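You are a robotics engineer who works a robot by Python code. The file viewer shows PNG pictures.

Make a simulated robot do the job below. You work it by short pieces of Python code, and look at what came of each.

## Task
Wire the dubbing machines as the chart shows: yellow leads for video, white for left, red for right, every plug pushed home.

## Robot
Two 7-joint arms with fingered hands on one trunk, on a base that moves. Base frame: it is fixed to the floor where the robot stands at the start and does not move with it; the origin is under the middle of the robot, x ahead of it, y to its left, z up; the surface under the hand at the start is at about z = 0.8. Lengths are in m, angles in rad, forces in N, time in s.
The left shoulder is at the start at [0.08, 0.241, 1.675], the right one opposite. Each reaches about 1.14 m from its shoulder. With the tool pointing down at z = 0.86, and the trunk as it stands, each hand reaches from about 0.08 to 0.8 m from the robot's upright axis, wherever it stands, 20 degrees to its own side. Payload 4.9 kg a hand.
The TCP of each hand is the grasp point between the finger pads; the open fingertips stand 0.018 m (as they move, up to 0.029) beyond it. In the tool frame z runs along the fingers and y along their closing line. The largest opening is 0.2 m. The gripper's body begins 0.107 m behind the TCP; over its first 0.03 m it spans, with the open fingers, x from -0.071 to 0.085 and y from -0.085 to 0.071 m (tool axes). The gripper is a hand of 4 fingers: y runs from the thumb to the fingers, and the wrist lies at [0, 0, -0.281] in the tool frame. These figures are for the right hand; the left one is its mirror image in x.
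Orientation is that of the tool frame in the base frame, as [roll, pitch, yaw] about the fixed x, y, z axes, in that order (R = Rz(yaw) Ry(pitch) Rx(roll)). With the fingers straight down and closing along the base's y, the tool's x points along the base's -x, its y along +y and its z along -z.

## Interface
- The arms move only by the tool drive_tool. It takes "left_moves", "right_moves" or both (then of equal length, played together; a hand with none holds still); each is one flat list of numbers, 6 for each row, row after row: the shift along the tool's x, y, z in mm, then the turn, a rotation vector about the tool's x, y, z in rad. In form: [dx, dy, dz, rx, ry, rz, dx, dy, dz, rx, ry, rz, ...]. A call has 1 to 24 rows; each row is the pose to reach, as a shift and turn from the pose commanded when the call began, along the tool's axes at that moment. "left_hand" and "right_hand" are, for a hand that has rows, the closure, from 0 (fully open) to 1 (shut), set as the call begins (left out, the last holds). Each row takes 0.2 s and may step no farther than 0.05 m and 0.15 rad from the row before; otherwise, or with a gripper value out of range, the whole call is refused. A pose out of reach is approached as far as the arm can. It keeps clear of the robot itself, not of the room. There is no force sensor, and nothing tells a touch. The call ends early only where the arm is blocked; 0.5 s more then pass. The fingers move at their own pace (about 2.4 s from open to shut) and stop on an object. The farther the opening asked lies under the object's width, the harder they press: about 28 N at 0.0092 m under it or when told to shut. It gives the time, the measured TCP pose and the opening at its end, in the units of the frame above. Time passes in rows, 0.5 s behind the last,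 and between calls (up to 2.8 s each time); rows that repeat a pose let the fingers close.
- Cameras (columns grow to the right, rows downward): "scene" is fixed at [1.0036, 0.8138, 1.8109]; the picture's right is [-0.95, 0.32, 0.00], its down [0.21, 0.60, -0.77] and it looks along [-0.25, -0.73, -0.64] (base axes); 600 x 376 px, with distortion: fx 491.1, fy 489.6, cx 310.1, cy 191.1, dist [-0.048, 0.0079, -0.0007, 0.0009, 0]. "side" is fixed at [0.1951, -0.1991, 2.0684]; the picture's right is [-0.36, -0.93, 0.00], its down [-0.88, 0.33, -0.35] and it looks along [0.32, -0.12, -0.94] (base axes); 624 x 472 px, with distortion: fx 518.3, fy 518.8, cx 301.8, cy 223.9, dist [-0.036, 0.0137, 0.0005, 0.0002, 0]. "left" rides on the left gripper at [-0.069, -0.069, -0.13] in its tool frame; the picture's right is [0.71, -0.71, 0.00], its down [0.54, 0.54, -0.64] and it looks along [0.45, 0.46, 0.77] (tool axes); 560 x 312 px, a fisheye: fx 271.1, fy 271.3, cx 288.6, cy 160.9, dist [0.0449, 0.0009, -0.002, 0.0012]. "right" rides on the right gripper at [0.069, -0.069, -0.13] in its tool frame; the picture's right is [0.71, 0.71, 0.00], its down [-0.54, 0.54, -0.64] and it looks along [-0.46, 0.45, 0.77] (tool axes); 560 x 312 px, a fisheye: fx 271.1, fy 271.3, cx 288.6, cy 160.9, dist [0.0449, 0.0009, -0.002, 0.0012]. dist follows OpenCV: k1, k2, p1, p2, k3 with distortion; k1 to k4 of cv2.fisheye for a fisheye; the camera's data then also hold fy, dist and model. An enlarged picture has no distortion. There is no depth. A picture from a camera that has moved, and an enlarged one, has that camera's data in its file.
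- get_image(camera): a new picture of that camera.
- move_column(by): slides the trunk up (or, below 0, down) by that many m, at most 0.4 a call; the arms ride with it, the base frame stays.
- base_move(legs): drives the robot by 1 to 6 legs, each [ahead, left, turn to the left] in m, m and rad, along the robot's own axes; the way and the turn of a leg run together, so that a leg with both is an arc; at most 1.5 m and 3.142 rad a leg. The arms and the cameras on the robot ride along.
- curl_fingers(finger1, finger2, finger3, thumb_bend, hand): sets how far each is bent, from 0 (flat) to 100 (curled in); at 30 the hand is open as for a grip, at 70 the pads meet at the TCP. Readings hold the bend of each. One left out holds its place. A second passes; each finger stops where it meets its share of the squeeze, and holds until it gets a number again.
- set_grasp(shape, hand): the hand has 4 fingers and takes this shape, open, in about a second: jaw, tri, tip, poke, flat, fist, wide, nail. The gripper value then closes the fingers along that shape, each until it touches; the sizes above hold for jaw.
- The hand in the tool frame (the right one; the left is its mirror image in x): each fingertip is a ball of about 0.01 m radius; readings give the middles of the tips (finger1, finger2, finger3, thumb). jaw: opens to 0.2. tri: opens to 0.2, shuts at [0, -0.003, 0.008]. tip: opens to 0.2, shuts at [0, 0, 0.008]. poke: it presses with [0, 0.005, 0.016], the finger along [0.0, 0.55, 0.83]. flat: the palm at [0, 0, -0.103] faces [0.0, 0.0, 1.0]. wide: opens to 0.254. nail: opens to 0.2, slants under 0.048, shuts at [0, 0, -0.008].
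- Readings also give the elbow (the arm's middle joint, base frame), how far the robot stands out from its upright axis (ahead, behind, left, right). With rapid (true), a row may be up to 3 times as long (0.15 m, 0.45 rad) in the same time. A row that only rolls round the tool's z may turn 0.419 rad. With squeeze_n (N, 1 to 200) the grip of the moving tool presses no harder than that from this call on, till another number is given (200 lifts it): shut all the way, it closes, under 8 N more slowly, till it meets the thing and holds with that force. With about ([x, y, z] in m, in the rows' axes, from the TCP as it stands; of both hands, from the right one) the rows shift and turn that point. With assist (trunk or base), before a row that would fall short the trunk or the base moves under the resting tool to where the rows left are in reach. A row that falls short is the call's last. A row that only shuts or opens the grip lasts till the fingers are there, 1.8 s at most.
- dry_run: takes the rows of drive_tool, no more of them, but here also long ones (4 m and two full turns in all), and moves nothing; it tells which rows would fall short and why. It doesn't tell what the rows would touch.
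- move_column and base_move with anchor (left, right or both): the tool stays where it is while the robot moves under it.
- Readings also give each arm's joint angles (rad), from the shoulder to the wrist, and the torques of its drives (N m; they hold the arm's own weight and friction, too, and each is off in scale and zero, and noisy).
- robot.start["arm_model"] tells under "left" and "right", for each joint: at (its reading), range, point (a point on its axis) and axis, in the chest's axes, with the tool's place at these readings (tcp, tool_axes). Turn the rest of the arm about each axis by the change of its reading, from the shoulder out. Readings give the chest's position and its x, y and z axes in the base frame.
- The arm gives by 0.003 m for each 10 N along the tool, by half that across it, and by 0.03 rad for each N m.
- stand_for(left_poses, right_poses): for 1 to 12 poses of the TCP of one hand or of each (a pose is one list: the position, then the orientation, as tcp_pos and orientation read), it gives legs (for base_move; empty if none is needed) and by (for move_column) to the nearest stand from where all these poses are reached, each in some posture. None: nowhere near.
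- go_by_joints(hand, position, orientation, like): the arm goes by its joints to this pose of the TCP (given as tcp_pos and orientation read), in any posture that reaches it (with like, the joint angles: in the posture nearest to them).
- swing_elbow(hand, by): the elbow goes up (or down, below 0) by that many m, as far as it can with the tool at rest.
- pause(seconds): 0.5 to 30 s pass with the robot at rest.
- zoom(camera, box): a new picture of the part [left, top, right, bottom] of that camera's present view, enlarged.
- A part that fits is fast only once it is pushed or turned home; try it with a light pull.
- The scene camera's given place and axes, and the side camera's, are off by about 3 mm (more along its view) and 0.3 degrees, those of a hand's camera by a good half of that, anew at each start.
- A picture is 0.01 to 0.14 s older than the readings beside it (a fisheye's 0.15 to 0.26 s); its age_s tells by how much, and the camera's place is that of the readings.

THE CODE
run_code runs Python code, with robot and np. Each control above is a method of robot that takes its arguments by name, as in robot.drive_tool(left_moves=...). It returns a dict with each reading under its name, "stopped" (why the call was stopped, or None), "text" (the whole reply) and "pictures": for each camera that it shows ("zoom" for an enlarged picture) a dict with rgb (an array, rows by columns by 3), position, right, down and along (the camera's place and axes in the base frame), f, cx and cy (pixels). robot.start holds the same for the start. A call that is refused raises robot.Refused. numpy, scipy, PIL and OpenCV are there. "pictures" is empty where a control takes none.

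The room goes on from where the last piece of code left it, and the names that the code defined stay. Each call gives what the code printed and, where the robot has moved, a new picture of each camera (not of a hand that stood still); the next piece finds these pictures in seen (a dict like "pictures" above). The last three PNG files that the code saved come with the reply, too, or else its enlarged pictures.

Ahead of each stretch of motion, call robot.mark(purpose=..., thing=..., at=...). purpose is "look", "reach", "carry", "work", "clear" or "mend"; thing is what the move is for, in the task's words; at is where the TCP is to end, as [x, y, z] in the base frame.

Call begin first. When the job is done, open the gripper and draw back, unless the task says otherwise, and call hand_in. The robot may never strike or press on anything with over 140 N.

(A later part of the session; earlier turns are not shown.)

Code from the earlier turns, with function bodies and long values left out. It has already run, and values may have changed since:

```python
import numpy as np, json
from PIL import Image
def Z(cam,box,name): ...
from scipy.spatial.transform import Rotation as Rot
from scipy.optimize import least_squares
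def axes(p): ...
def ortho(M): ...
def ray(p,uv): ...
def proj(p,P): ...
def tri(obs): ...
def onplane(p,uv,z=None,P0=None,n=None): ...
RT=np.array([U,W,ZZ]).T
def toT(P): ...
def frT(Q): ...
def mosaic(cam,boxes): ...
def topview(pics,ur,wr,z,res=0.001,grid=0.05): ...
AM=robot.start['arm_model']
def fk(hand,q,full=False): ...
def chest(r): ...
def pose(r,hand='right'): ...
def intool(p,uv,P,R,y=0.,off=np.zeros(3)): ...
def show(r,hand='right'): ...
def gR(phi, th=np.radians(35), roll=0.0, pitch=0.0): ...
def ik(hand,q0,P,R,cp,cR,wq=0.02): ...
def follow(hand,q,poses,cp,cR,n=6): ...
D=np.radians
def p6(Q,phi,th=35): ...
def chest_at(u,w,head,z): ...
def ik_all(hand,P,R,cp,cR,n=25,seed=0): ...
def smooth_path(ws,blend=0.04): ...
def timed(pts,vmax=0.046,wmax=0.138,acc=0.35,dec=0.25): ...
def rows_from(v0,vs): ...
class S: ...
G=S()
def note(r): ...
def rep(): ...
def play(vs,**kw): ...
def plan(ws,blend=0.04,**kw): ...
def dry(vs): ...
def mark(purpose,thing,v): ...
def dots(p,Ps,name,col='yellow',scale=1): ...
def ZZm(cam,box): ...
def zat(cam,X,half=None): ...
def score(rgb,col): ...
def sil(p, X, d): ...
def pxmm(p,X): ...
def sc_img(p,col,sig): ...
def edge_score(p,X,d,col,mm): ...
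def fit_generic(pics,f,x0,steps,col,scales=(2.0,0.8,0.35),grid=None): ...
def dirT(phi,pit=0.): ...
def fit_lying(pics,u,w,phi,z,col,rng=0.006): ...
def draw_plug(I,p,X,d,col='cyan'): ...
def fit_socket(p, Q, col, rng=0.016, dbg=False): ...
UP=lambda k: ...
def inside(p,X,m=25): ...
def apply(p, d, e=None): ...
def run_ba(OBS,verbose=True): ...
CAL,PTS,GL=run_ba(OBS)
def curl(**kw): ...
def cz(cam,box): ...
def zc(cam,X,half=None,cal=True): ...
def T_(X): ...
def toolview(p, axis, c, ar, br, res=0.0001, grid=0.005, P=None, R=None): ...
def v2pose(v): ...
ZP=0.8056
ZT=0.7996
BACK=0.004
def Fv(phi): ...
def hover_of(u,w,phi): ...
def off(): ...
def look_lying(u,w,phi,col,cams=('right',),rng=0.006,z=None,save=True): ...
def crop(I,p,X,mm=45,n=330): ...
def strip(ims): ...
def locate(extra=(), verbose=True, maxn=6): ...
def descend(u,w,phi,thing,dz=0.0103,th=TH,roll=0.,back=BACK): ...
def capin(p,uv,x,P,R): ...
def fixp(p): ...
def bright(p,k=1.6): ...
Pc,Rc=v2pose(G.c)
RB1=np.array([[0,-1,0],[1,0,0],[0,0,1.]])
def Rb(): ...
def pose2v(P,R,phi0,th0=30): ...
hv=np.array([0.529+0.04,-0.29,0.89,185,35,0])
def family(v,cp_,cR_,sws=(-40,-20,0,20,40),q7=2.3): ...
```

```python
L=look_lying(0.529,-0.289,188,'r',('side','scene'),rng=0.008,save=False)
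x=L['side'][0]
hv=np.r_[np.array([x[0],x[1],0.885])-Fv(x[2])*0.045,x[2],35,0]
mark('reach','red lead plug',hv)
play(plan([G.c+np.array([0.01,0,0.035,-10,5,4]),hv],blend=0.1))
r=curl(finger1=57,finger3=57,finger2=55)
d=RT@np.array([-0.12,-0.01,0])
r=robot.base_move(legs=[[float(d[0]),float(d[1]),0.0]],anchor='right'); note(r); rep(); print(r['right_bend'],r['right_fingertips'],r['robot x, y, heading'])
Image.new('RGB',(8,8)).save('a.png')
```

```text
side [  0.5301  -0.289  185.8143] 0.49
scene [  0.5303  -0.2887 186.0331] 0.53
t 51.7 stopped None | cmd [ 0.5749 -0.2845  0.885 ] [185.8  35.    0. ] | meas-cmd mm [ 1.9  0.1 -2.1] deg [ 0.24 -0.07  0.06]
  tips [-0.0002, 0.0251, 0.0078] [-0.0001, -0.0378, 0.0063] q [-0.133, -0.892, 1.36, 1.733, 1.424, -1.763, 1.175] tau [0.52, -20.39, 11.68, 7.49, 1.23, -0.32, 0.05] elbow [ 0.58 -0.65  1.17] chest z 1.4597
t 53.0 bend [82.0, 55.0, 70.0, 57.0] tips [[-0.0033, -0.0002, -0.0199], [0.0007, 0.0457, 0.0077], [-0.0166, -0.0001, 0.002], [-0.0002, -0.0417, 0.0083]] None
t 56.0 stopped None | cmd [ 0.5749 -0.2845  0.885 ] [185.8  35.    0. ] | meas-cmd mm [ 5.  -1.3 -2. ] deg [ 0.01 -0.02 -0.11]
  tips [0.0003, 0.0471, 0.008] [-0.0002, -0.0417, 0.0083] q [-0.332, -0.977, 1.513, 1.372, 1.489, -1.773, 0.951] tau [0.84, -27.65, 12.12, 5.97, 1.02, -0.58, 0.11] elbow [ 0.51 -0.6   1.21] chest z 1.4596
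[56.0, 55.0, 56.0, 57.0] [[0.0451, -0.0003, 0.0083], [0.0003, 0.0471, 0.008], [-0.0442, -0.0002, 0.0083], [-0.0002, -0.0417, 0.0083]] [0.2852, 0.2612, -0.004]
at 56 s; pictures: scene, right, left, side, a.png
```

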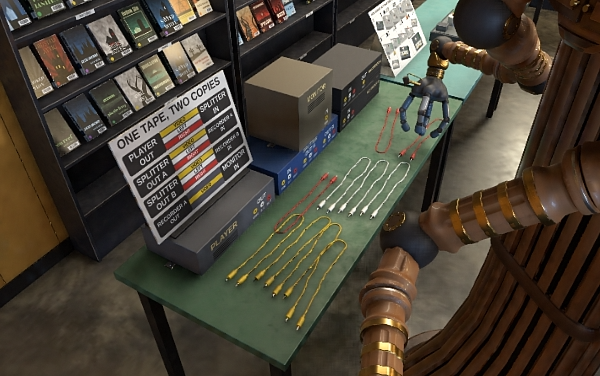

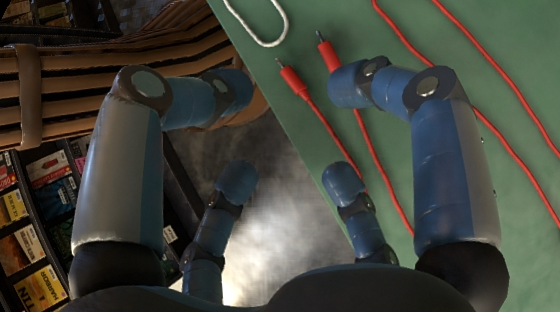

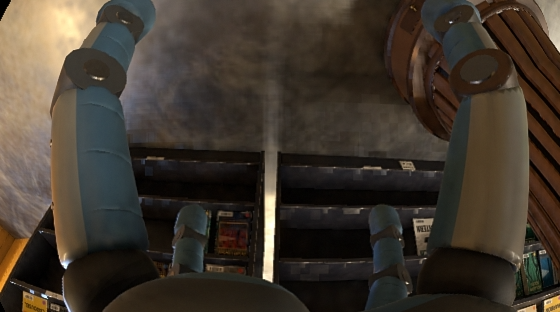

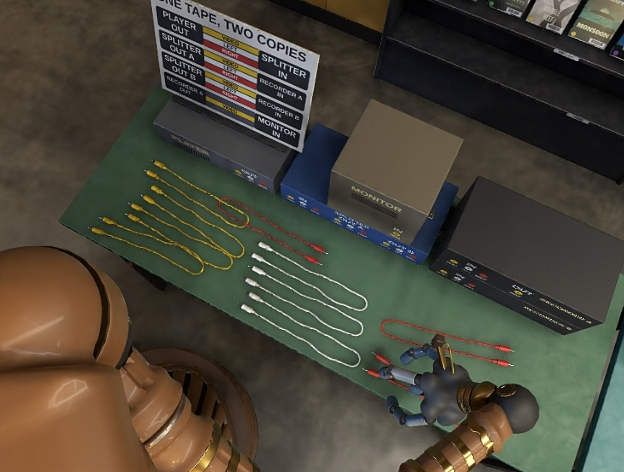

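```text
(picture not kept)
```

```python
r=curl(thumb_bend=100)
r=robot.pause(seconds=1.0); note(r); print(r['clock'],r['right_bend'],r['right_fingertips'])
Image.new('RGB',(8,8)).save('a.png')
```

```text
t 57.3 bend [56.0, 55.0, 56.0, 85.0] tips [[0.0451, -0.0003, 0.0083], [0.0003, 0.0471, 0.008], [-0.0442, -0.0002, 0.0083], [-0.0006, 0.0199, -0.0264]] None
58.3 [56.0, 55.0, 56.0, 100.0] [[0.0451, -0.0003, 0.0083], [0.0003, 0.0471, 0.008], [-0.0442, -0.0002, 0.0083], [0.0003, 0.0336, -0.0484]]
at 58 s; pictures: scene, right, side, a.png
```

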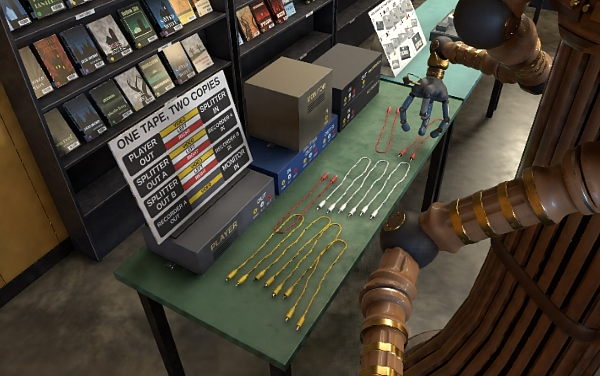

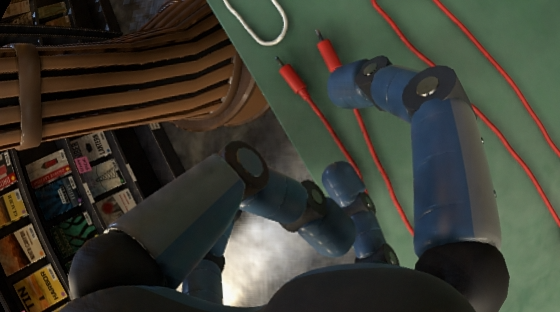

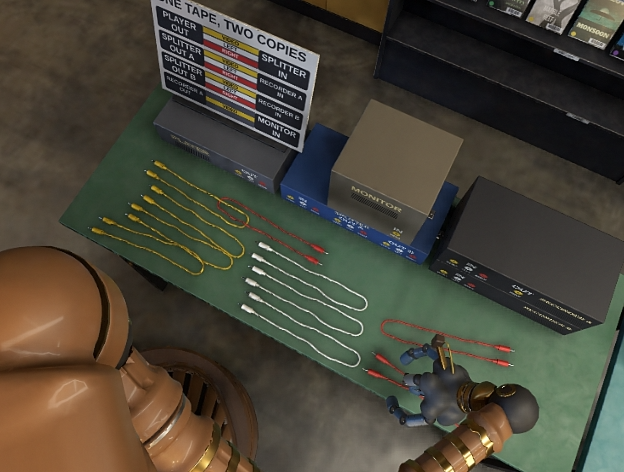

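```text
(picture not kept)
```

```python
r=curl(finger2=85)
r=robot.pause(seconds=0.6); note(r); print(r['clock'],r['right_bend'],r['right_fingertips'])
z=zc('side',G.P+np.array([0,0,0.03])); z_=zc('scene',G.P+np.array([0,0,0.03]),(40,25))
h=cz('right',[150,60,400,310])
tips=[G.P+G.R@np.array(t) for t in r['right_fingertips']]
dots(bright(h),tips,'a.png');dots(bright(z_),tips,'b.png')
```

```text
t 59.6 bend [56.0, 74.0, 56.0, 99.0] tips [[0.0451, -0.0003, 0.0083], [-0.0003, 0.0083, -0.0049], [-0.0442, -0.0002, 0.0083], [0.0004, 0.0348, -0.0494]] None
60.2 [56.0, 76.0, 56.0, 100.0] [[0.0451, -0.0003, 0.0083], [0.0005, 0.0016, -0.0072], [-0.0442, -0.0002, 0.0083], [0.0001, 0.0331, -0.0486]]
at 60 s; pictures: scene, side, a.png, b.png
```

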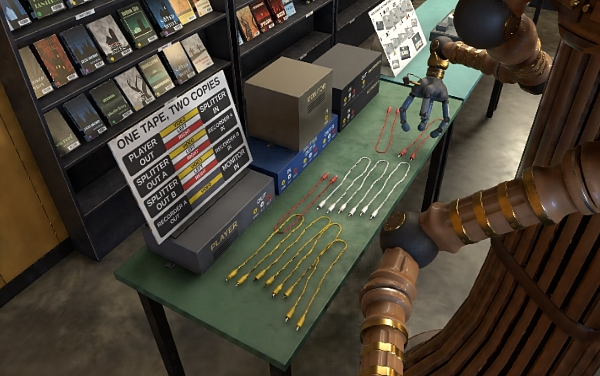

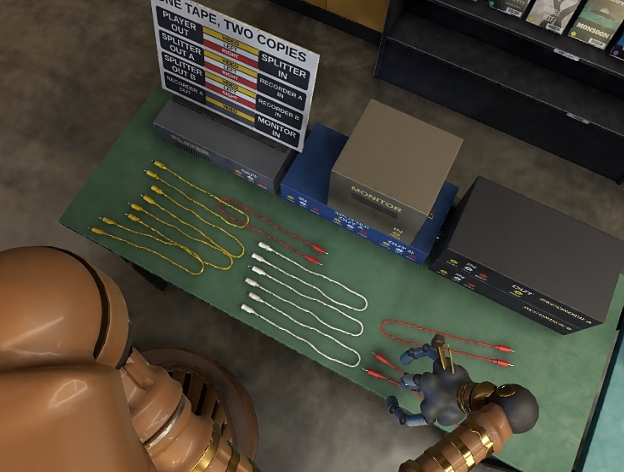

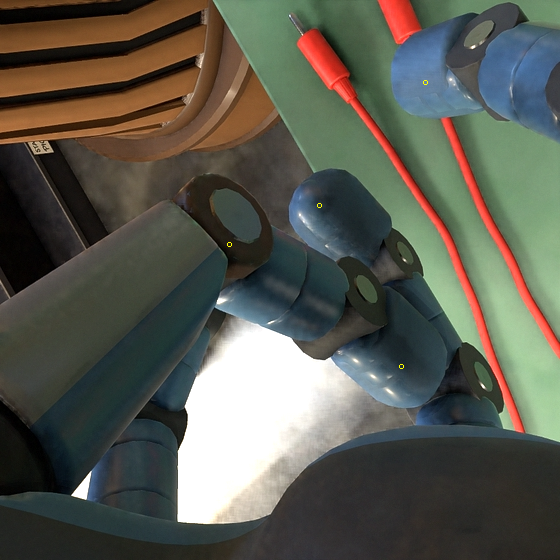

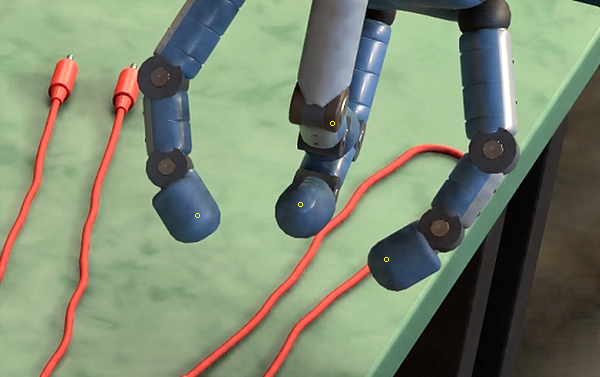

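```python
r=curl(finger2=58,thumb_bend=58)
r=robot.pause(seconds=1.0); note(r); print(r['clock'],r['right_bend'],r['right_fingertips'])
if r['right_bend'][3]<72:
    r=curl(finger2=100)
    r=robot.pause(seconds=0.6); note(r); print(r['clock'],r['right_bend'],r['right_fingertips'])
    r=curl(thumb_bend=87)
    r=robot.pause(seconds=0.8); note(r); print(r['clock'],r['right_bend'],r['right_fingertips'])
Image.new('RGB',(8,8)).save('a.png')
```

```text
t 61.5 bend [56.0, 59.0, 56.0, 68.0] tips [[0.0451, -0.0003, 0.0083], [-0.0008, 0.038, 0.0078], [-0.0442, -0.0002, 0.0083], [-0.0001, -0.0121, -0.0045]] None
62.5 [56.0, 57.0, 56.0, 57.0] [[0.0451, -0.0003, 0.0083], [-0.0005, 0.0423, 0.008], [-0.0442, -0.0002, 0.0083], [0.0, -0.042, 0.0079]]
t 63.7 bend [56.0, 77.0, 56.0, 57.0] tips [[0.0451, -0.0003, 0.0083], [-0.0003, 0.0032, -0.0108], [-0.0442, -0.0002, 0.0083], [0.0, -0.042, 0.0079]] None
64.3 [56.0, 88.0, 56.0, 57.0] [[0.0451, -0.0003, 0.0083], [0.0001, -0.0163, -0.0314], [-0.0442, -0.0002, 0.0083], [0.0, -0.042, 0.0079]]
t 65.6 bend [56.0, 100.0, 56.0, 78.0] tips [[0.0451, -0.0003, 0.0083], [0.0008, -0.0252, -0.0582], [-0.0442, -0.0002, 0.0083], [-0.0004, 0.0122, -0.0094]] None
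66.4 [56.0, 100.0, 56.0, 84.0] [[0.0451, -0.0003, 0.0083], [0.0, -0.0226, -0.0573], [-0.0442, -0.0002, 0.0083], [-0.0004, 0.0163, -0.0175]]
at 66 s; pictures: scene, right, side, a.png
```

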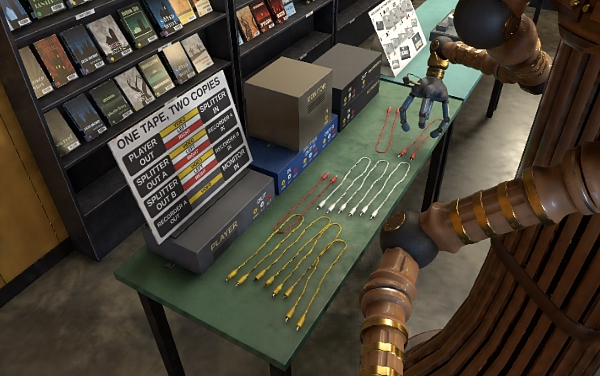

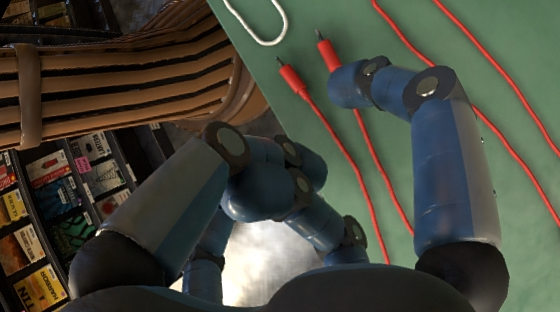

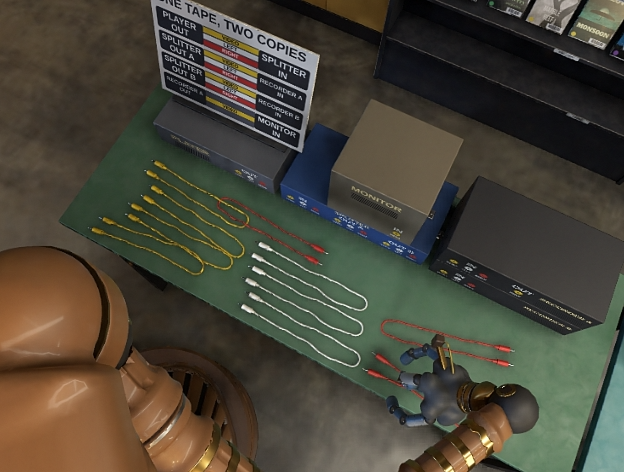

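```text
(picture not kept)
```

```python
r=curl(finger1=65.5,finger3=65.5)
h=cz('right',[150,60,400,310]); z_=zc('scene',G.P+np.array([0,0,0.03]),(40,25))
tips=[G.P+G.R@np.array(t) for t in r['right_fingertips']]
toolview(bright(h),0,0.0125,(-0.075,0.04),(-0.075,0.02),res=0.0002).save('a.png');dots(bright(z_),tips,'b.png')
```

```text
t 67.6 bend [65.0, 100.0, 65.0, 84.0] tips [[0.0225, -0.0001, 0.008], [-0.0006, -0.0242, -0.0581], [-0.0231, 0.0005, 0.0078], [-0.0001, 0.017, -0.0182]] None
at 68 s; pictures: scene, right, side, a.png, b.png
```

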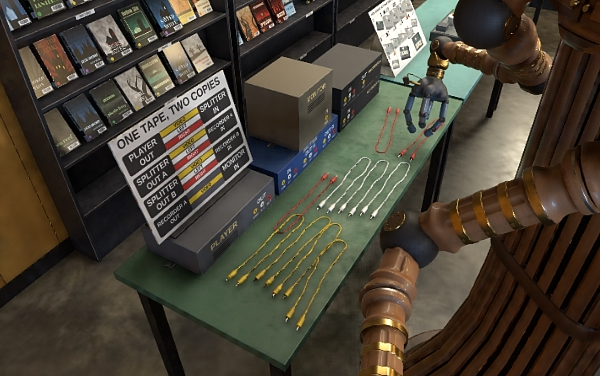

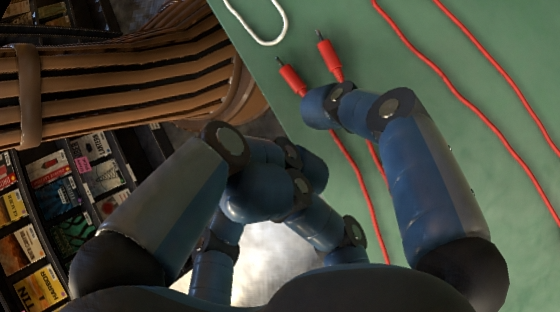

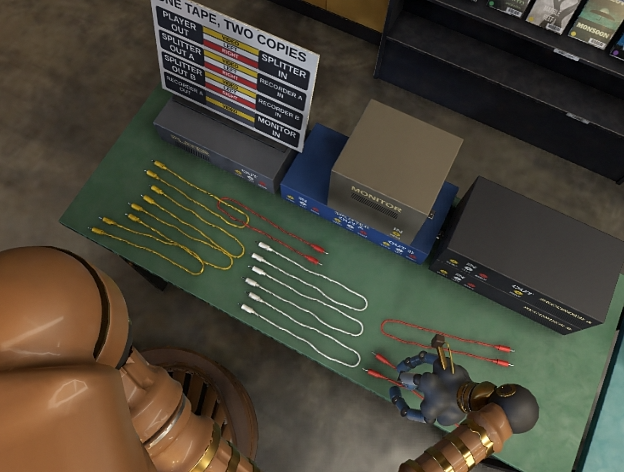

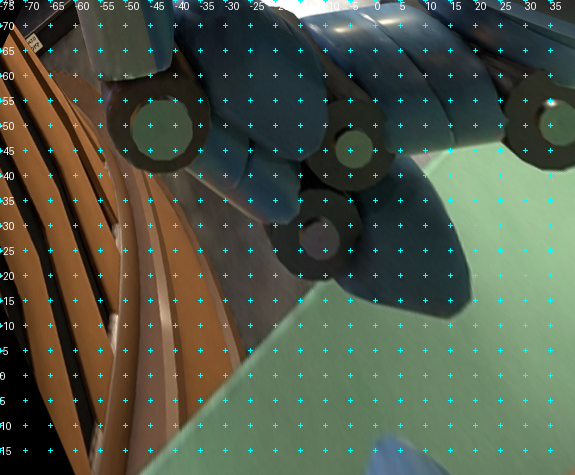

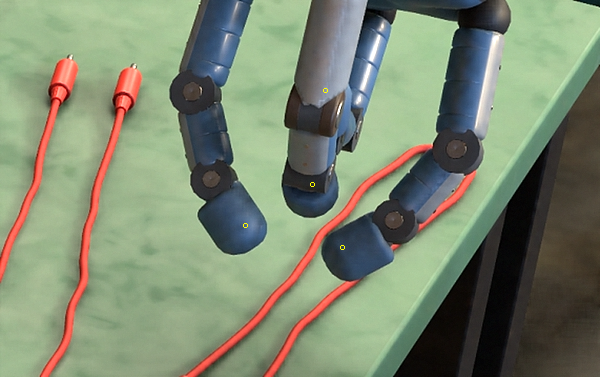

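```python
TH=38
r=curl(finger1=67.2,finger3=67.2)
def fix_plug(u,w,phi,col,rng=0.006):
    # place of a lying plug from the two fixed cameras
    X=frT([u,w,ZP]); res=[]
    for cam in('side','scene'):
        p=zc(cam,X); x,q=fit_lying([p],u,w,phi,ZP,col,rng); res.append((x,q))
    good=[(x,q) for x,q in res if q>0.42]
    print('plug',[(np.round(x,4).tolist(),round(q,2)) for x,q in res])
    if not good: return None
    return np.average([x for x,q in good],axis=0,weights=[q**3 for x,q in good])
pn=fix_plug(0.5302,-0.2888,186,'r'); pf=fix_plug(0.5315,-0.254,175.5,'r')
locate([(*pn,'r'),(*pf,'r')]); print(G.t)
Image.new('RGB',(8,8)).save('a.png')
```

```text
t 68.9 bend [67.0, 100.0, 67.0, 84.0] tips [[0.016, -0.0007, 0.0079], [-0.0006, -0.0242, -0.0581], [-0.017, -0.0003, 0.0078], [-0.0002, 0.0173, -0.0189]] None
plug [([0.5301, -0.2891, 185.452], np.float64(0.67)), ([0.5308, -0.2886, 185.7987], np.float64(0.56))]
plug [([0.5322, -0.2498, 172.9027], np.float64(0.7)), ([0.5326, -0.2495, 173.4291], np.float64(0.53))]
locate ['plug', 'plug'] true-meas [ 1.6 -0.8 -0.5] true-cmd [ 6.2 -2.1 -2.1] [ 0.13 -0.2  -0.11] res mm 0.16
[  0.5811  -0.2866   0.8829 185.9486  34.7957  -0.1102]
at 69 s; pictures: scene, side, a.png
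```

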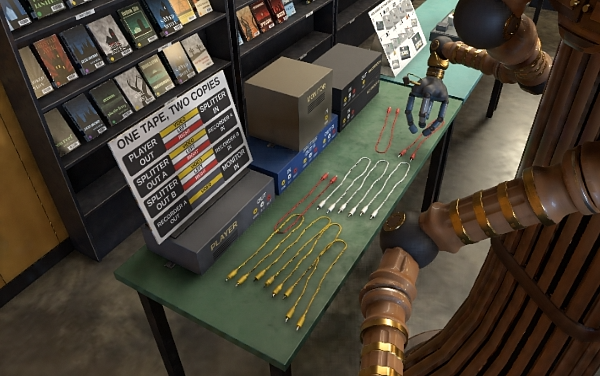

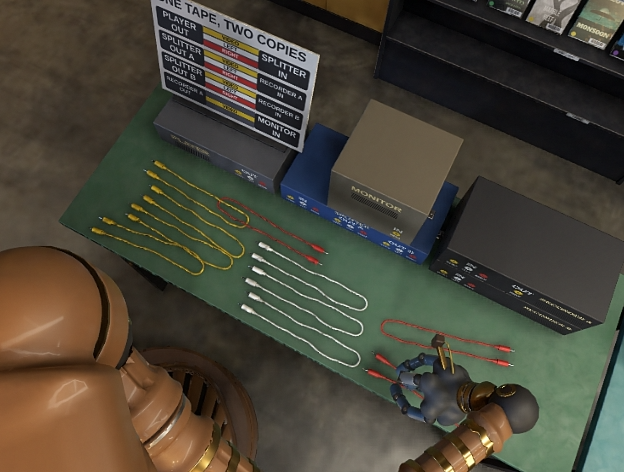

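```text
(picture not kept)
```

```python
def grasp_v(pl,dz=0.0127,th=None,roll=0.,back=BACK): return np.r_[np.array([pl[0],pl[1],ZT+dz])-Fv(pl[2])*back,pl[2],TH if th is None else th,roll]
tg=grasp_v(pn); c=tg-(G.t-G.c)+np.array([0,0,0.016,0,0,0]); mark('reach','red lead plug',tg)
play(plan([c],vmax=0.025,dec=0.2))
locate([(*pn,'r'),(*pf,'r')]); print('err mm',np.round((G.t-tg)[:3]*1000,1))
Image.fromarray(cz('right',[250,50,380,180])['rgb']).save('a.png')
```

```text
t 70.8 stopped None | cmd [ 0.5281 -0.2864  0.8304] [185.4  38.2   0.1] | meas-cmd mm [ 6.4  0.5 -2.9] deg [ 0.03 -0.07 -0.22]
  tips [0.0002, -0.0242, -0.0591] [-0.0002, 0.0183, -0.0214] q [-0.314, -0.895, 1.452, 1.342, 1.461, -1.733, 0.935] tau [0.72, -25.46, 11.05, 6.4, 1.02, -0.67, 0.08] elbow [ 0.49 -0.6   1.18] chest z 1.4596
locate ['plug'] true-meas [ 1.9 -0.9 -0. ] true-cmd [ 8.2 -0.4 -3. ] [ 0.04 -0.07 -0.22] res mm 0.09
err mm [ 2.   1.8 15.2]
at 71 s; pictures: scene, right, side, a.png
```

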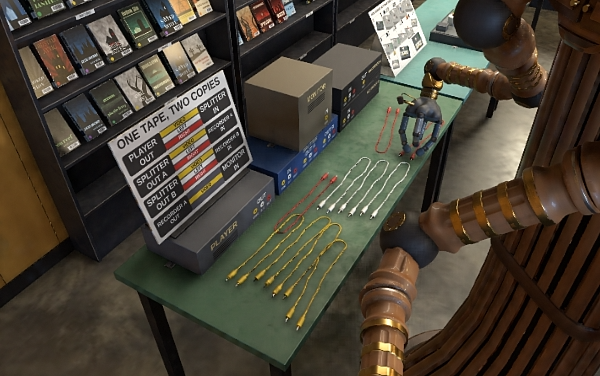

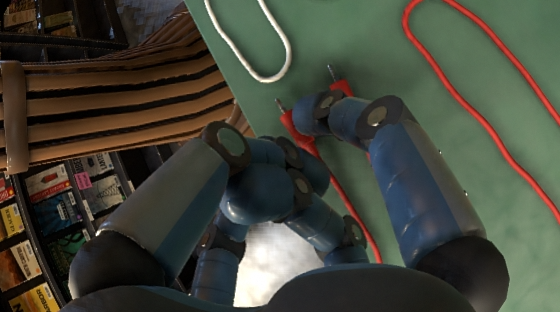

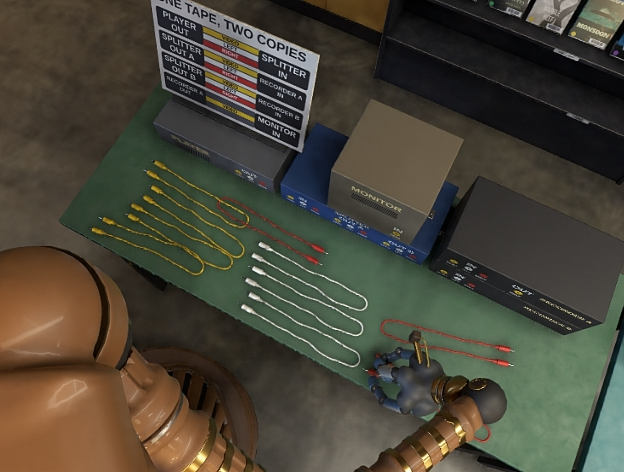

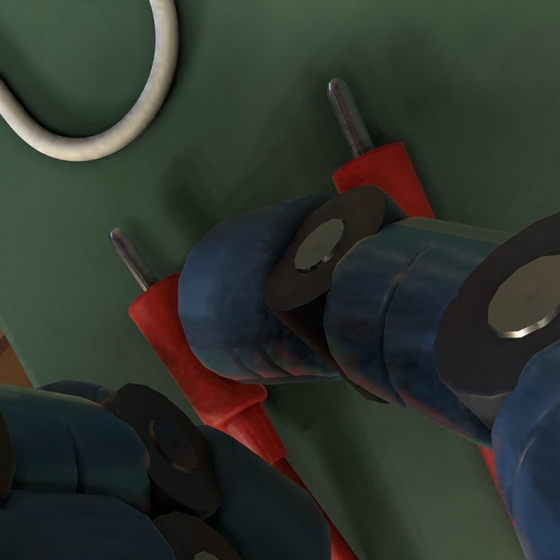

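```python
e=tg-G.t; c=G.c+e
play([G.c+e*np.array([1,1,0.25,1,1,1]),G.c+e*np.array([1,1,0.7,1,1,1]),c])
def tips13(): return G.r['right_fingertips'][0],G.r['right_fingertips'][2]
print(tips13())
def locate_plug(pl,col):
    X=frT([pl[0],pl[1],ZP]);p=zc('right',X);x,q=fit_lying([p],*pl,ZP,col,0.003)
    print('hand-cam plug',np.round(x,4),round(q,2),'pinch err (meas frame)',np.round((G.m-grasp_v(x))[:3]*1000,1)); return p,x,q
p,x,q=locate_plug(pn,'r')
X=frT([pn[0],pn[1],ZP]); z=zc('scene',X+np.array([0,0,0.01]),(40,25))
strip([crop(draw_plug(Image.fromarray(bright(p)['rgb']),p,frT([x[0],x[1],ZP]),dirT(x[2])),p,X),crop(Image.fromarray(bright(z)['rgb']),z,X,70)]).save('a.png')
```

```text
t 71.8 stopped None | cmd [ 0.5261 -0.2882  0.8153] [185.5  38.1   0.2] | meas-cmd mm [ 4.9 -1.1 -1.8] deg [-0.06  0.06 -0.34]
  tips [-0.0002, -0.0231, -0.0585] [0.0001, 0.0178, -0.0204] q [-0.318, -0.881, 1.442, 1.316, 1.449, -1.716, 0.916] tau [0.62, -25.61, 10.85, 6.33, 0.99, -0.58, 0.08] elbow [ 0.48 -0.6   1.17] chest z 1.4596
([0.016, -0.0007, 0.0079], [-0.017, -0.0003, 0.0078])
hand-cam plug [  0.5295  -0.2876 185.5464] 0.43 pinch err (meas frame) [-2.5 -2.   1.2]
at 72 s; pictures: scene, right, side, a.png
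```

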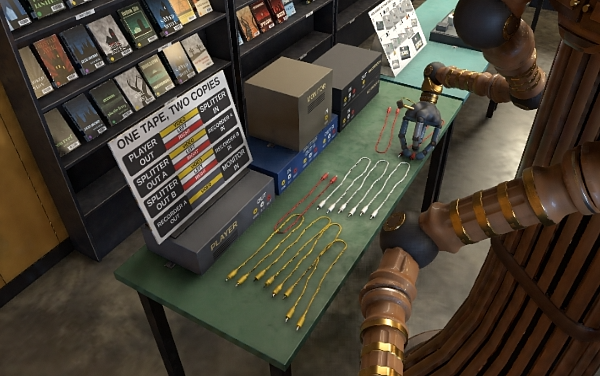

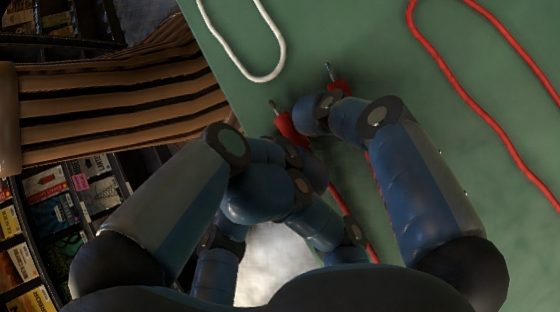

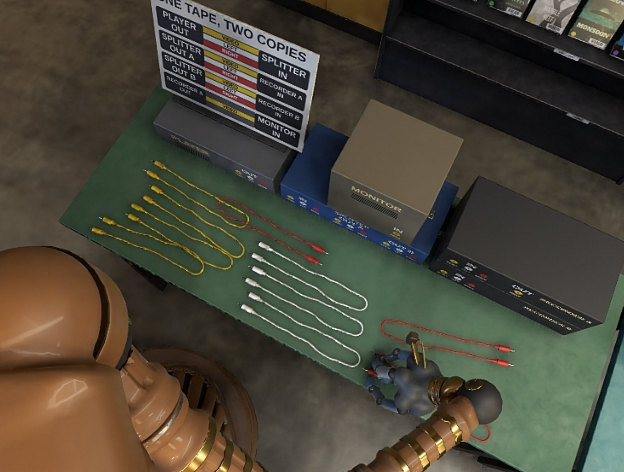

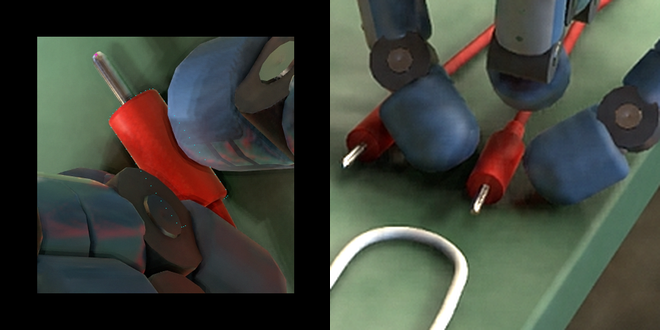

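```python
def rel_plug(pl,col):
    X=frT([pl[0],pl[1],ZP]);p=zc('right',X);x,q=fit_lying([p],*pl,ZP,col,0.003)
    return np.round(G.R.T@(frT([x[0],x[1],ZP])-G.P)*1000,2),round(q,2),p['age_s']
print(rel_plug(pn,'r'))
for i in range(2):
    r=robot.pause(seconds=0.5); note(r); print(r['clock'],np.round((G.m-G.c)[:3]*1000,1),r['chest position'],rel_plug(pn,'r'),r['right_joint angles'])
Image.new('RGB',(8,8)).save('a.png')
```

```text
(array([ 1.72,  3.81, 15.07]), np.float64(0.44), 0.194)
72.3 [ 4.9 -1.2 -1.8] [0.2878, 0.2573, 1.4596] (array([ 1.95,  4.02, 14.9 ]), np.float64(0.46), 0.169) [-0.318, -0.881, 1.442, 1.316, 1.449, -1.716, 0.916]
72.8 [ 5.  -1.3 -1.8] [0.2878, 0.2574, 1.4596] (array([ 2.05,  3.95, 14.96]), np.float64(0.43), 0.177) [-0.318, -0.881, 1.442, 1.316, 1.449, -1.716, 0.916]
at 73 s; pictures: scene, side, a.png
```

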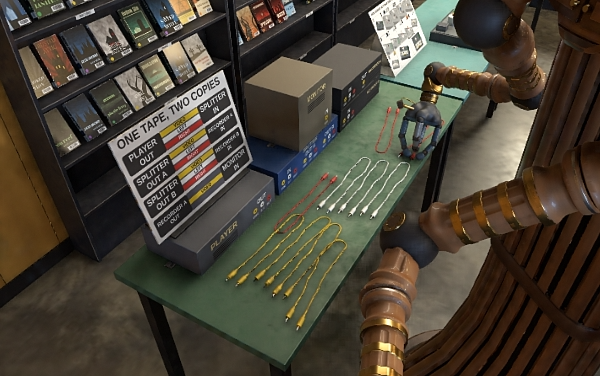

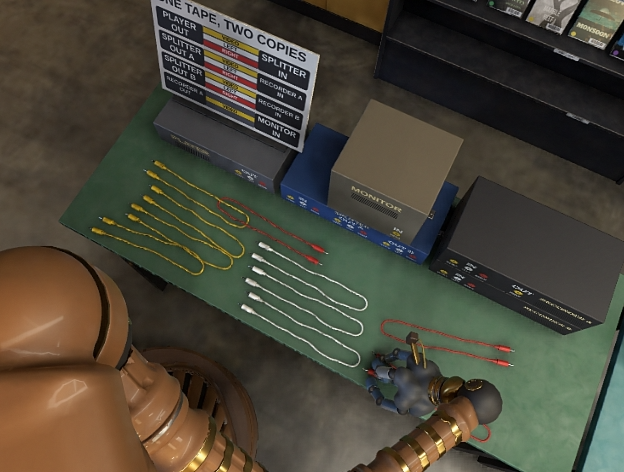

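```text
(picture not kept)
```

```python
c=G.c+np.array([0.0015,0.0012,-0.0012,0,0,0]); play([c])
r=curl(finger1=73,finger3=73); print(r['right_joint torques'])
def twoview(X,name='a.png',mm=45):
    p=zc('right',X); z=zc('scene',X,(40,25))
    strip([crop(Image.fromarray(bright(p,1.3)['rgb']),p,X,mm,400),crop(Image.fromarray(bright(z,1.3)['rgb']),z,X,70,400)]).save(name); return p,z
twoview(X);
```

```text
t 73.5 stopped None | cmd [ 0.5276 -0.287   0.8141] [185.5  38.1   0.2] | meas-cmd mm [ 3.3 -1.6 -1. ] deg [-0.06  0.06 -0.34]
  tips [0.0001, -0.0243, -0.0588] [0.0001, 0.0179, -0.0183] q [-0.325, -0.883, 1.445, 1.307, 1.45, -1.716, 0.911] tau [0.84, -24.47, 10.68, 6.0, 0.82, -0.37, 0.1] elbow [ 0.49 -0.6   1.17] chest z 1.4582
t 74.7 bend [72.0, 100.0, 67.0, 83.0] tips [[0.0039, -0.0024, 0.0045], [0.0001, -0.0243, -0.0588], [-0.015, -0.0007, 0.0094], [0.0001, 0.0179, -0.0183]] None
[0.32, -24.01, 9.51, 4.67, 0.29, -0.46, 0.02]
at 75 s; pictures: scene, right, side, a.png
```

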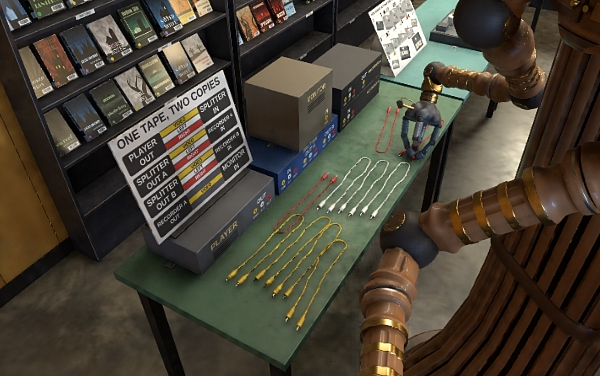

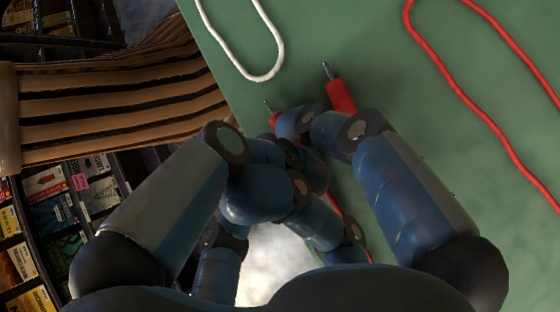

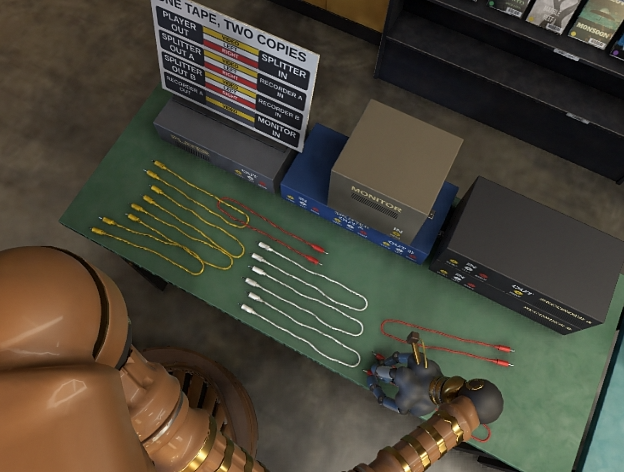

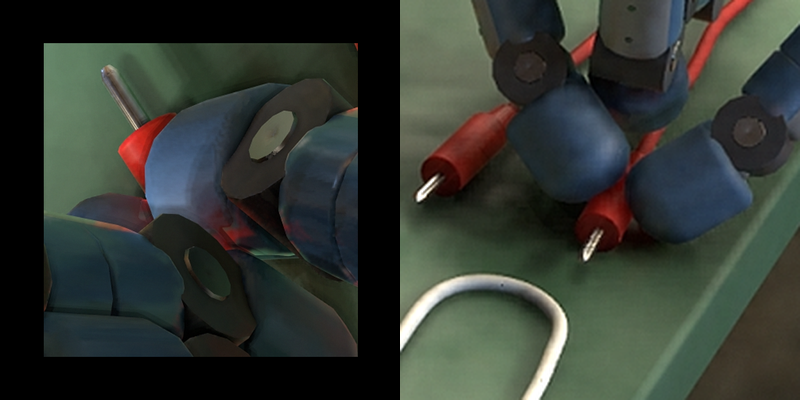

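```python
h=cz('right',[250,40,420,210]); z=zc('scene',X+np.array([0,0,0.03]),(40,25)); sd=zc('side',X+np.array([0,0,0.03]))
Image.fromarray(bright(h,1.3)['rgb']).save('a.png');Image.fromarray(bright(z,1.3)['rgb']).resize((1200,754),Image.LANCZOS).save('b.png');Image.fromarray(bright(sd,1.3)['rgb']).save('c.png')
pf=fix_plug(*pf,'r')
```

```text
plug [([0.5324, -0.2499, 172.5276], np.float64(0.38)), ([0.5324, -0.2495, 173.6232], np.float64(0.35))]
at 75 s; pictures: a.png, b.png, c.png
```

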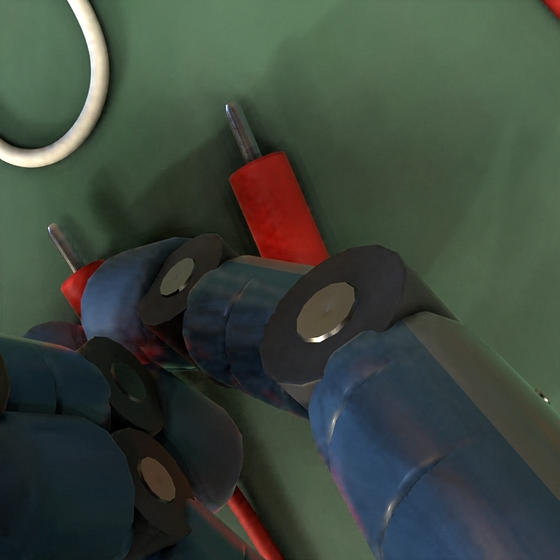

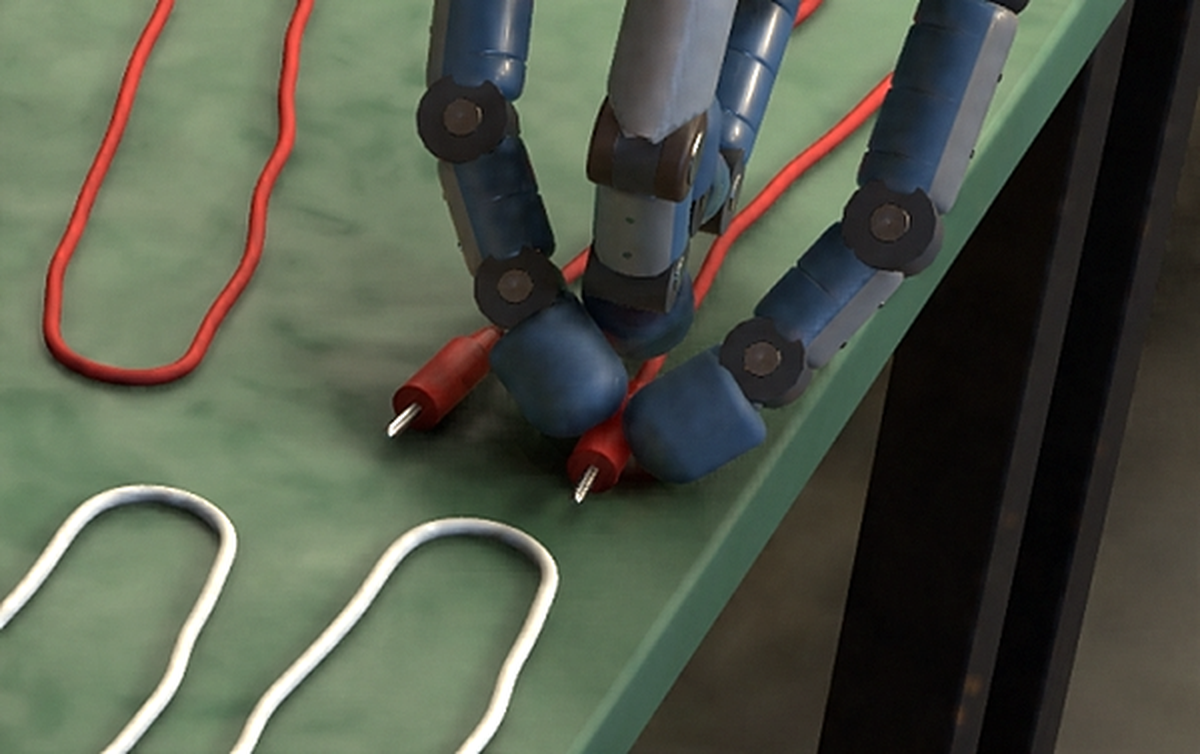

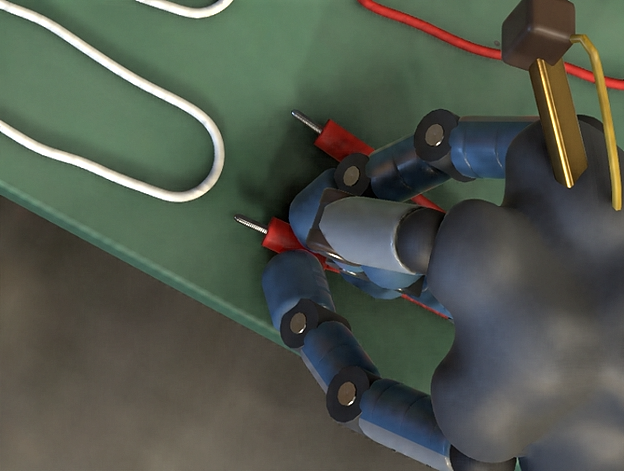

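```python
def hp(u,v): return ((u+.5)/2-.5,(v+.5)/2-.5)
caps={}
for nm,a,b,c_ in [('f1PIP',hp(462,117),(435,135),(326,312)),('f1DIP',hp(515,286),(351,176),(177,277)),('f3PIP',hp(889,222),(347,393),None),('f3DIP',hp(762,358),(299,323),None),('pinN',hp(577,501),(235,217),(52,225)),('pinF',hp(389,434),(292,112),(231,103))]:
    X_,e=tri([(z,a),(sd,b)]);caps[nm]=X_
    s=''
    if c_: 
        o,d=ray(h,c_); s='hand ray miss (T mm) '+str(np.round(((X_-o)-d*((X_-o)@d))@RT*1000,1))
    print(nm,'T',toT(X_),'tool',np.round(G.R.T@(X_-G.P)*1000,1),e,s)
print(G.m)
```

```text
f1PIP T [ 0.5538 -0.2385  0.8642] tool [ 46.6 -10.5 -48. ] [0.02, 0.02] hand ray miss (T mm) [ 0.6 -1.4  0.3]
f1DIP T [ 0.5343 -0.263   0.8367] tool [ 24.  -10.6 -13. ] [0.02, 0.02] hand ray miss (T mm) [ 0.5 -1.5  0.5]
f3PIP T [ 0.5634 -0.3388  0.8633] tool [-54.1 -10.2 -47.6] [0.12, 0.12] 
f3DIP T [ 0.5399 -0.3216  0.8336] tool [-34.8  -8.8 -10.7] [0.07, 0.07] 
pinN T [ 0.5031 -0.2944  0.8063] tool [ -4.4 -18.7  31.9] [0.17, 0.17] hand ray miss (T mm) [ 0.9 -2.3  0.8]
pinF T [ 0.5057 -0.247   0.8064] tool [ 42.5 -13.   27.5] [0.05, 0.05] hand ray miss (T mm) [ 0.3 -2.4  0.3]
[  0.532   -0.2873   0.8135 185.4791  38.1357  -0.2292]
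at 75 s; pictures: none, as the robot has not moved
```

```python
mark('mend','red lead plug',G.c)
r=curl(finger1=66.5,finger3=66.5)
c=G.c+np.array([0,0,0.002,0,0,0]); play([c,c]); print(tips13())
z=zc('scene',X+np.array([0,0,0.02]),(40,25)); sd=zc('side',X+np.array([0,0,0.02]))
Image.fromarray(bright(z,1.3)['rgb']).resize((1200,754),Image.LANCZOS).save('b.png');Image.fromarray(bright(sd,1.3)['rgb']).save('c.png')
pn=fix_plug(0.530,-0.2925,184,'r')
p,x,q=locate_plug((0.53,-0.2915,184),'r')
crop(draw_plug(Image.fromarray(bright(p)['rgb']),p,frT([x[0],x[1],ZP]),dirT(x[2])),p,X).save('a.png')
```

```text
t 76.0 bend [66.0, 100.0, 69.0, 83.0] tips [[0.0203, -0.0022, 0.0096], [0.0001, -0.0243, -0.0588], [-0.0122, -0.0005, 0.009], [0.0001, 0.0179, -0.0183]] None
t 77.0 stopped None | cmd [ 0.5276 -0.287   0.8161] [185.5  38.1   0.2] | meas-cmd mm [ 5.2 -0.1 -2.6] deg [-0.06  0.06 -0.22]
  tips [0.0001, -0.0243, -0.0588] [0.0004, 0.0182, -0.02] q [-0.325, -0.885, 1.447, 1.309, 1.45, -1.717, 0.913] tau [0.7, -24.64, 10.67, 6.09, 0.96, -0.54, 0.01] elbow [ 0.49 -0.6   1.17] chest z 1.4581
([0.0203, -0.0022, 0.0096], [-0.0199, -0.0017, 0.0116])
plug [([0.5298, -0.2884, 183.5436], np.float64(0.42)), ([0.53, -0.2881, 183.4561], np.float64(0.37))]
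hand-cam plug [  0.5289  -0.2861 182.8242] 0.57 pinch err (meas frame) [-0.1 -1.1  1.2]
at 77 s; pictures: scene, right, side, b.png, c.png, a.png
```

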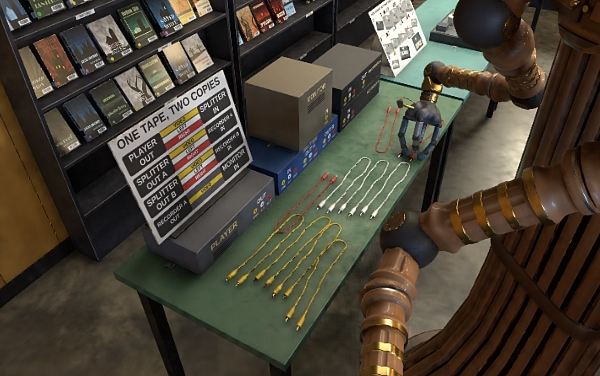

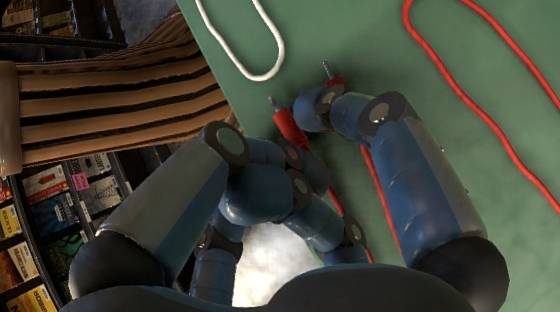

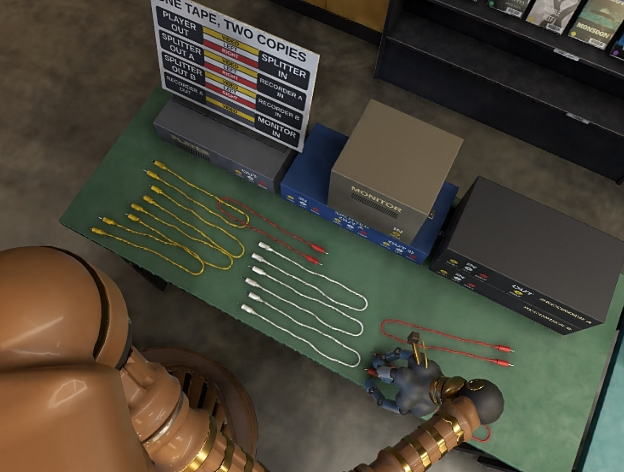

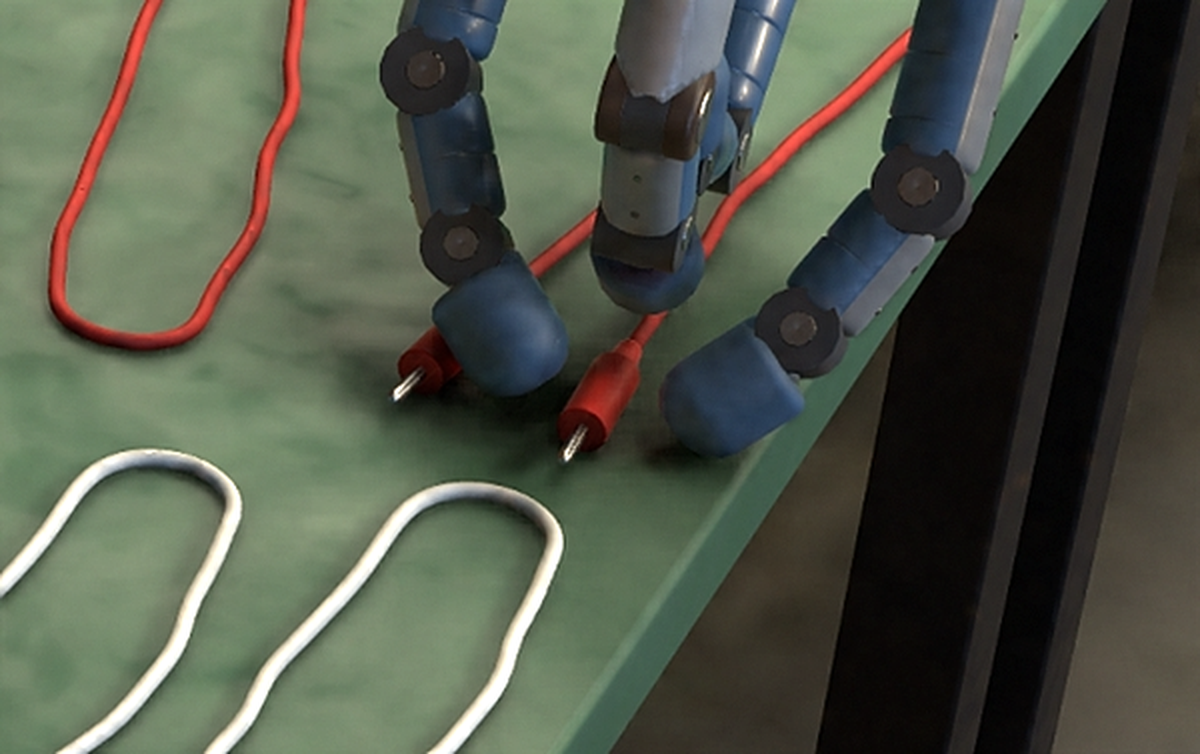

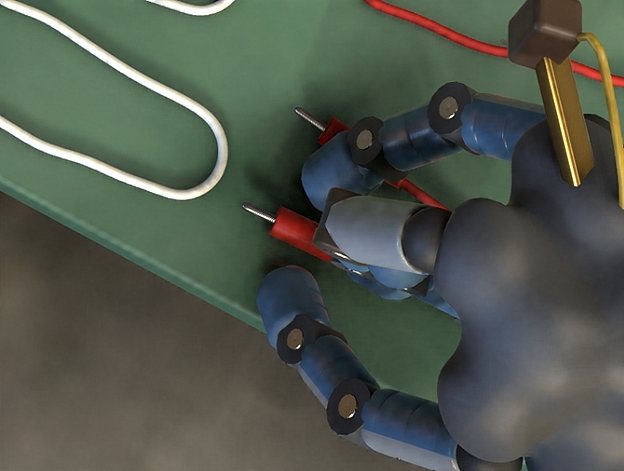

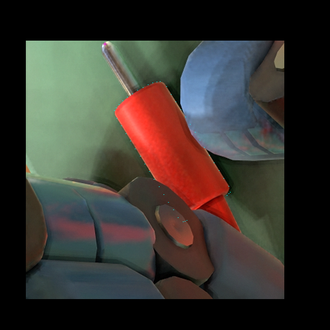

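```python
for nm,a,b in [('f1PIP',hp(426,70),(449,107)),('f1DIP',hp(460,242),(364,139)),('f3PIP',hp(917,186),(348,406)),('f3DIP',hp(797,327),(295,339)),('pinN',hp(563,461),(244,206))]:
    X_,e=tri([(z,a),(sd,b)]);caps[nm]=X_
    print(nm,'T',toT(X_),'tool',np.round(G.R.T@(X_-G.P)*1000,1),e)
print(G.m)
toolview(bright(z,1.5),1,0,(-0.05,0.05),(-0.025,0.035),res=0.000125).save('a.png')
```

```text
f1PIP T [ 0.5534 -0.2281  0.8642] tool [ 56.7 -10.8 -48. ] [0.2, 0.2]
f1DIP T [ 0.5321 -0.2491  0.8355] tool [ 37.8 -11.2 -11.1] [0.12, 0.12]
f3PIP T [ 0.5646 -0.3438  0.8643] tool [-59.5 -10.7 -48.1] [0.23, 0.23]
f3DIP T [ 0.54   -0.3287  0.8346] tool [-42.1 -10.5 -10.6] [0.25, 0.25]
pinN T [ 0.5035 -0.2899  0.8055] tool [  0.  -18.1  32.5] [0.21, 0.21]
[  0.5328  -0.2871   0.8135 185.4791  38.1356  -0.    ]
at 77 s; pictures: a.png
```

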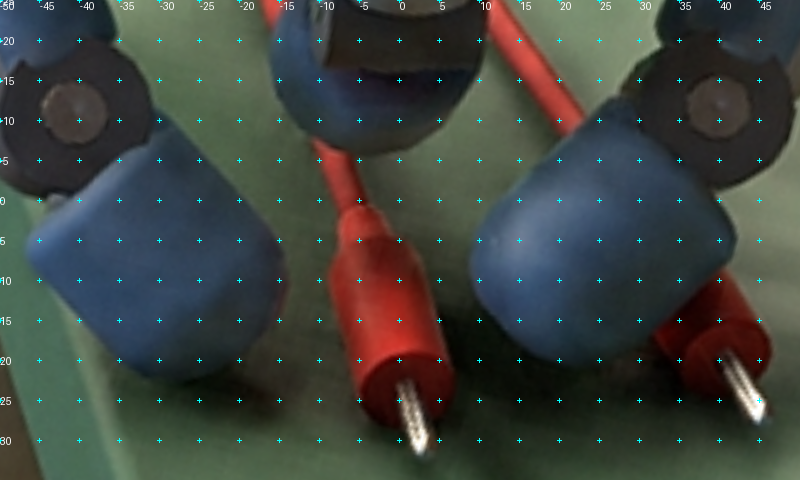

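```python
c=G.c+np.array([0.0003,0.0011,-0.0003,-2,0,0]); mark('reach','red lead plug',c); play([c,c]); print(tips13())
p,x,q=locate_plug((0.529,-0.286,183),'r')
r=curl(finger1=70,finger3=70); print(r['right_joint torques'])
z=zc('scene',X+np.array([0,0,0.02]),(40,25))
toolview(bright(z,1.5),1,0,(-0.05,0.05),(-0.025,0.035),res=0.000125).save('a.png')
```

```text
t 77.8 stopped None | cmd [ 0.5279 -0.2859  0.8158] [183.5  38.1   0.2] | meas-cmd mm [ 5.5 -0.9 -3.2] deg [ 0.27  0.23 -0.17]
  tips [0.0001, -0.0243, -0.0588] [-0.0002, 0.0178, -0.0211] q [-0.314, -0.88, 1.449, 1.311, 1.452, -1.71, 0.935] tau [-0.02, -25.33, 11.16, 6.37, 1.05, -0.72, 0.04] elbow [ 0.48 -0.6   1.17] chest z 1.4582
([0.0203, -0.0022, 0.0096], [-0.0177, 0.0003, 0.0089])
hand-cam plug [  0.5302  -0.2847 181.706 ] 0.53 pinch err (meas frame) [-0.7 -2.2  0.2]
t 79.1 bend [69.0, 100.0, 68.0, 84.0] tips [[0.0114, 0.0003, 0.0097], [0.0004, -0.0241, -0.0606], [-0.0116, 0.0006, 0.0106], [-0.0002, 0.0178, -0.0211]] None
[0.83, -24.21, 9.48, 5.55, 0.46, -0.7, 0.04]
at 79 s; pictures: scene, side, a.png
```

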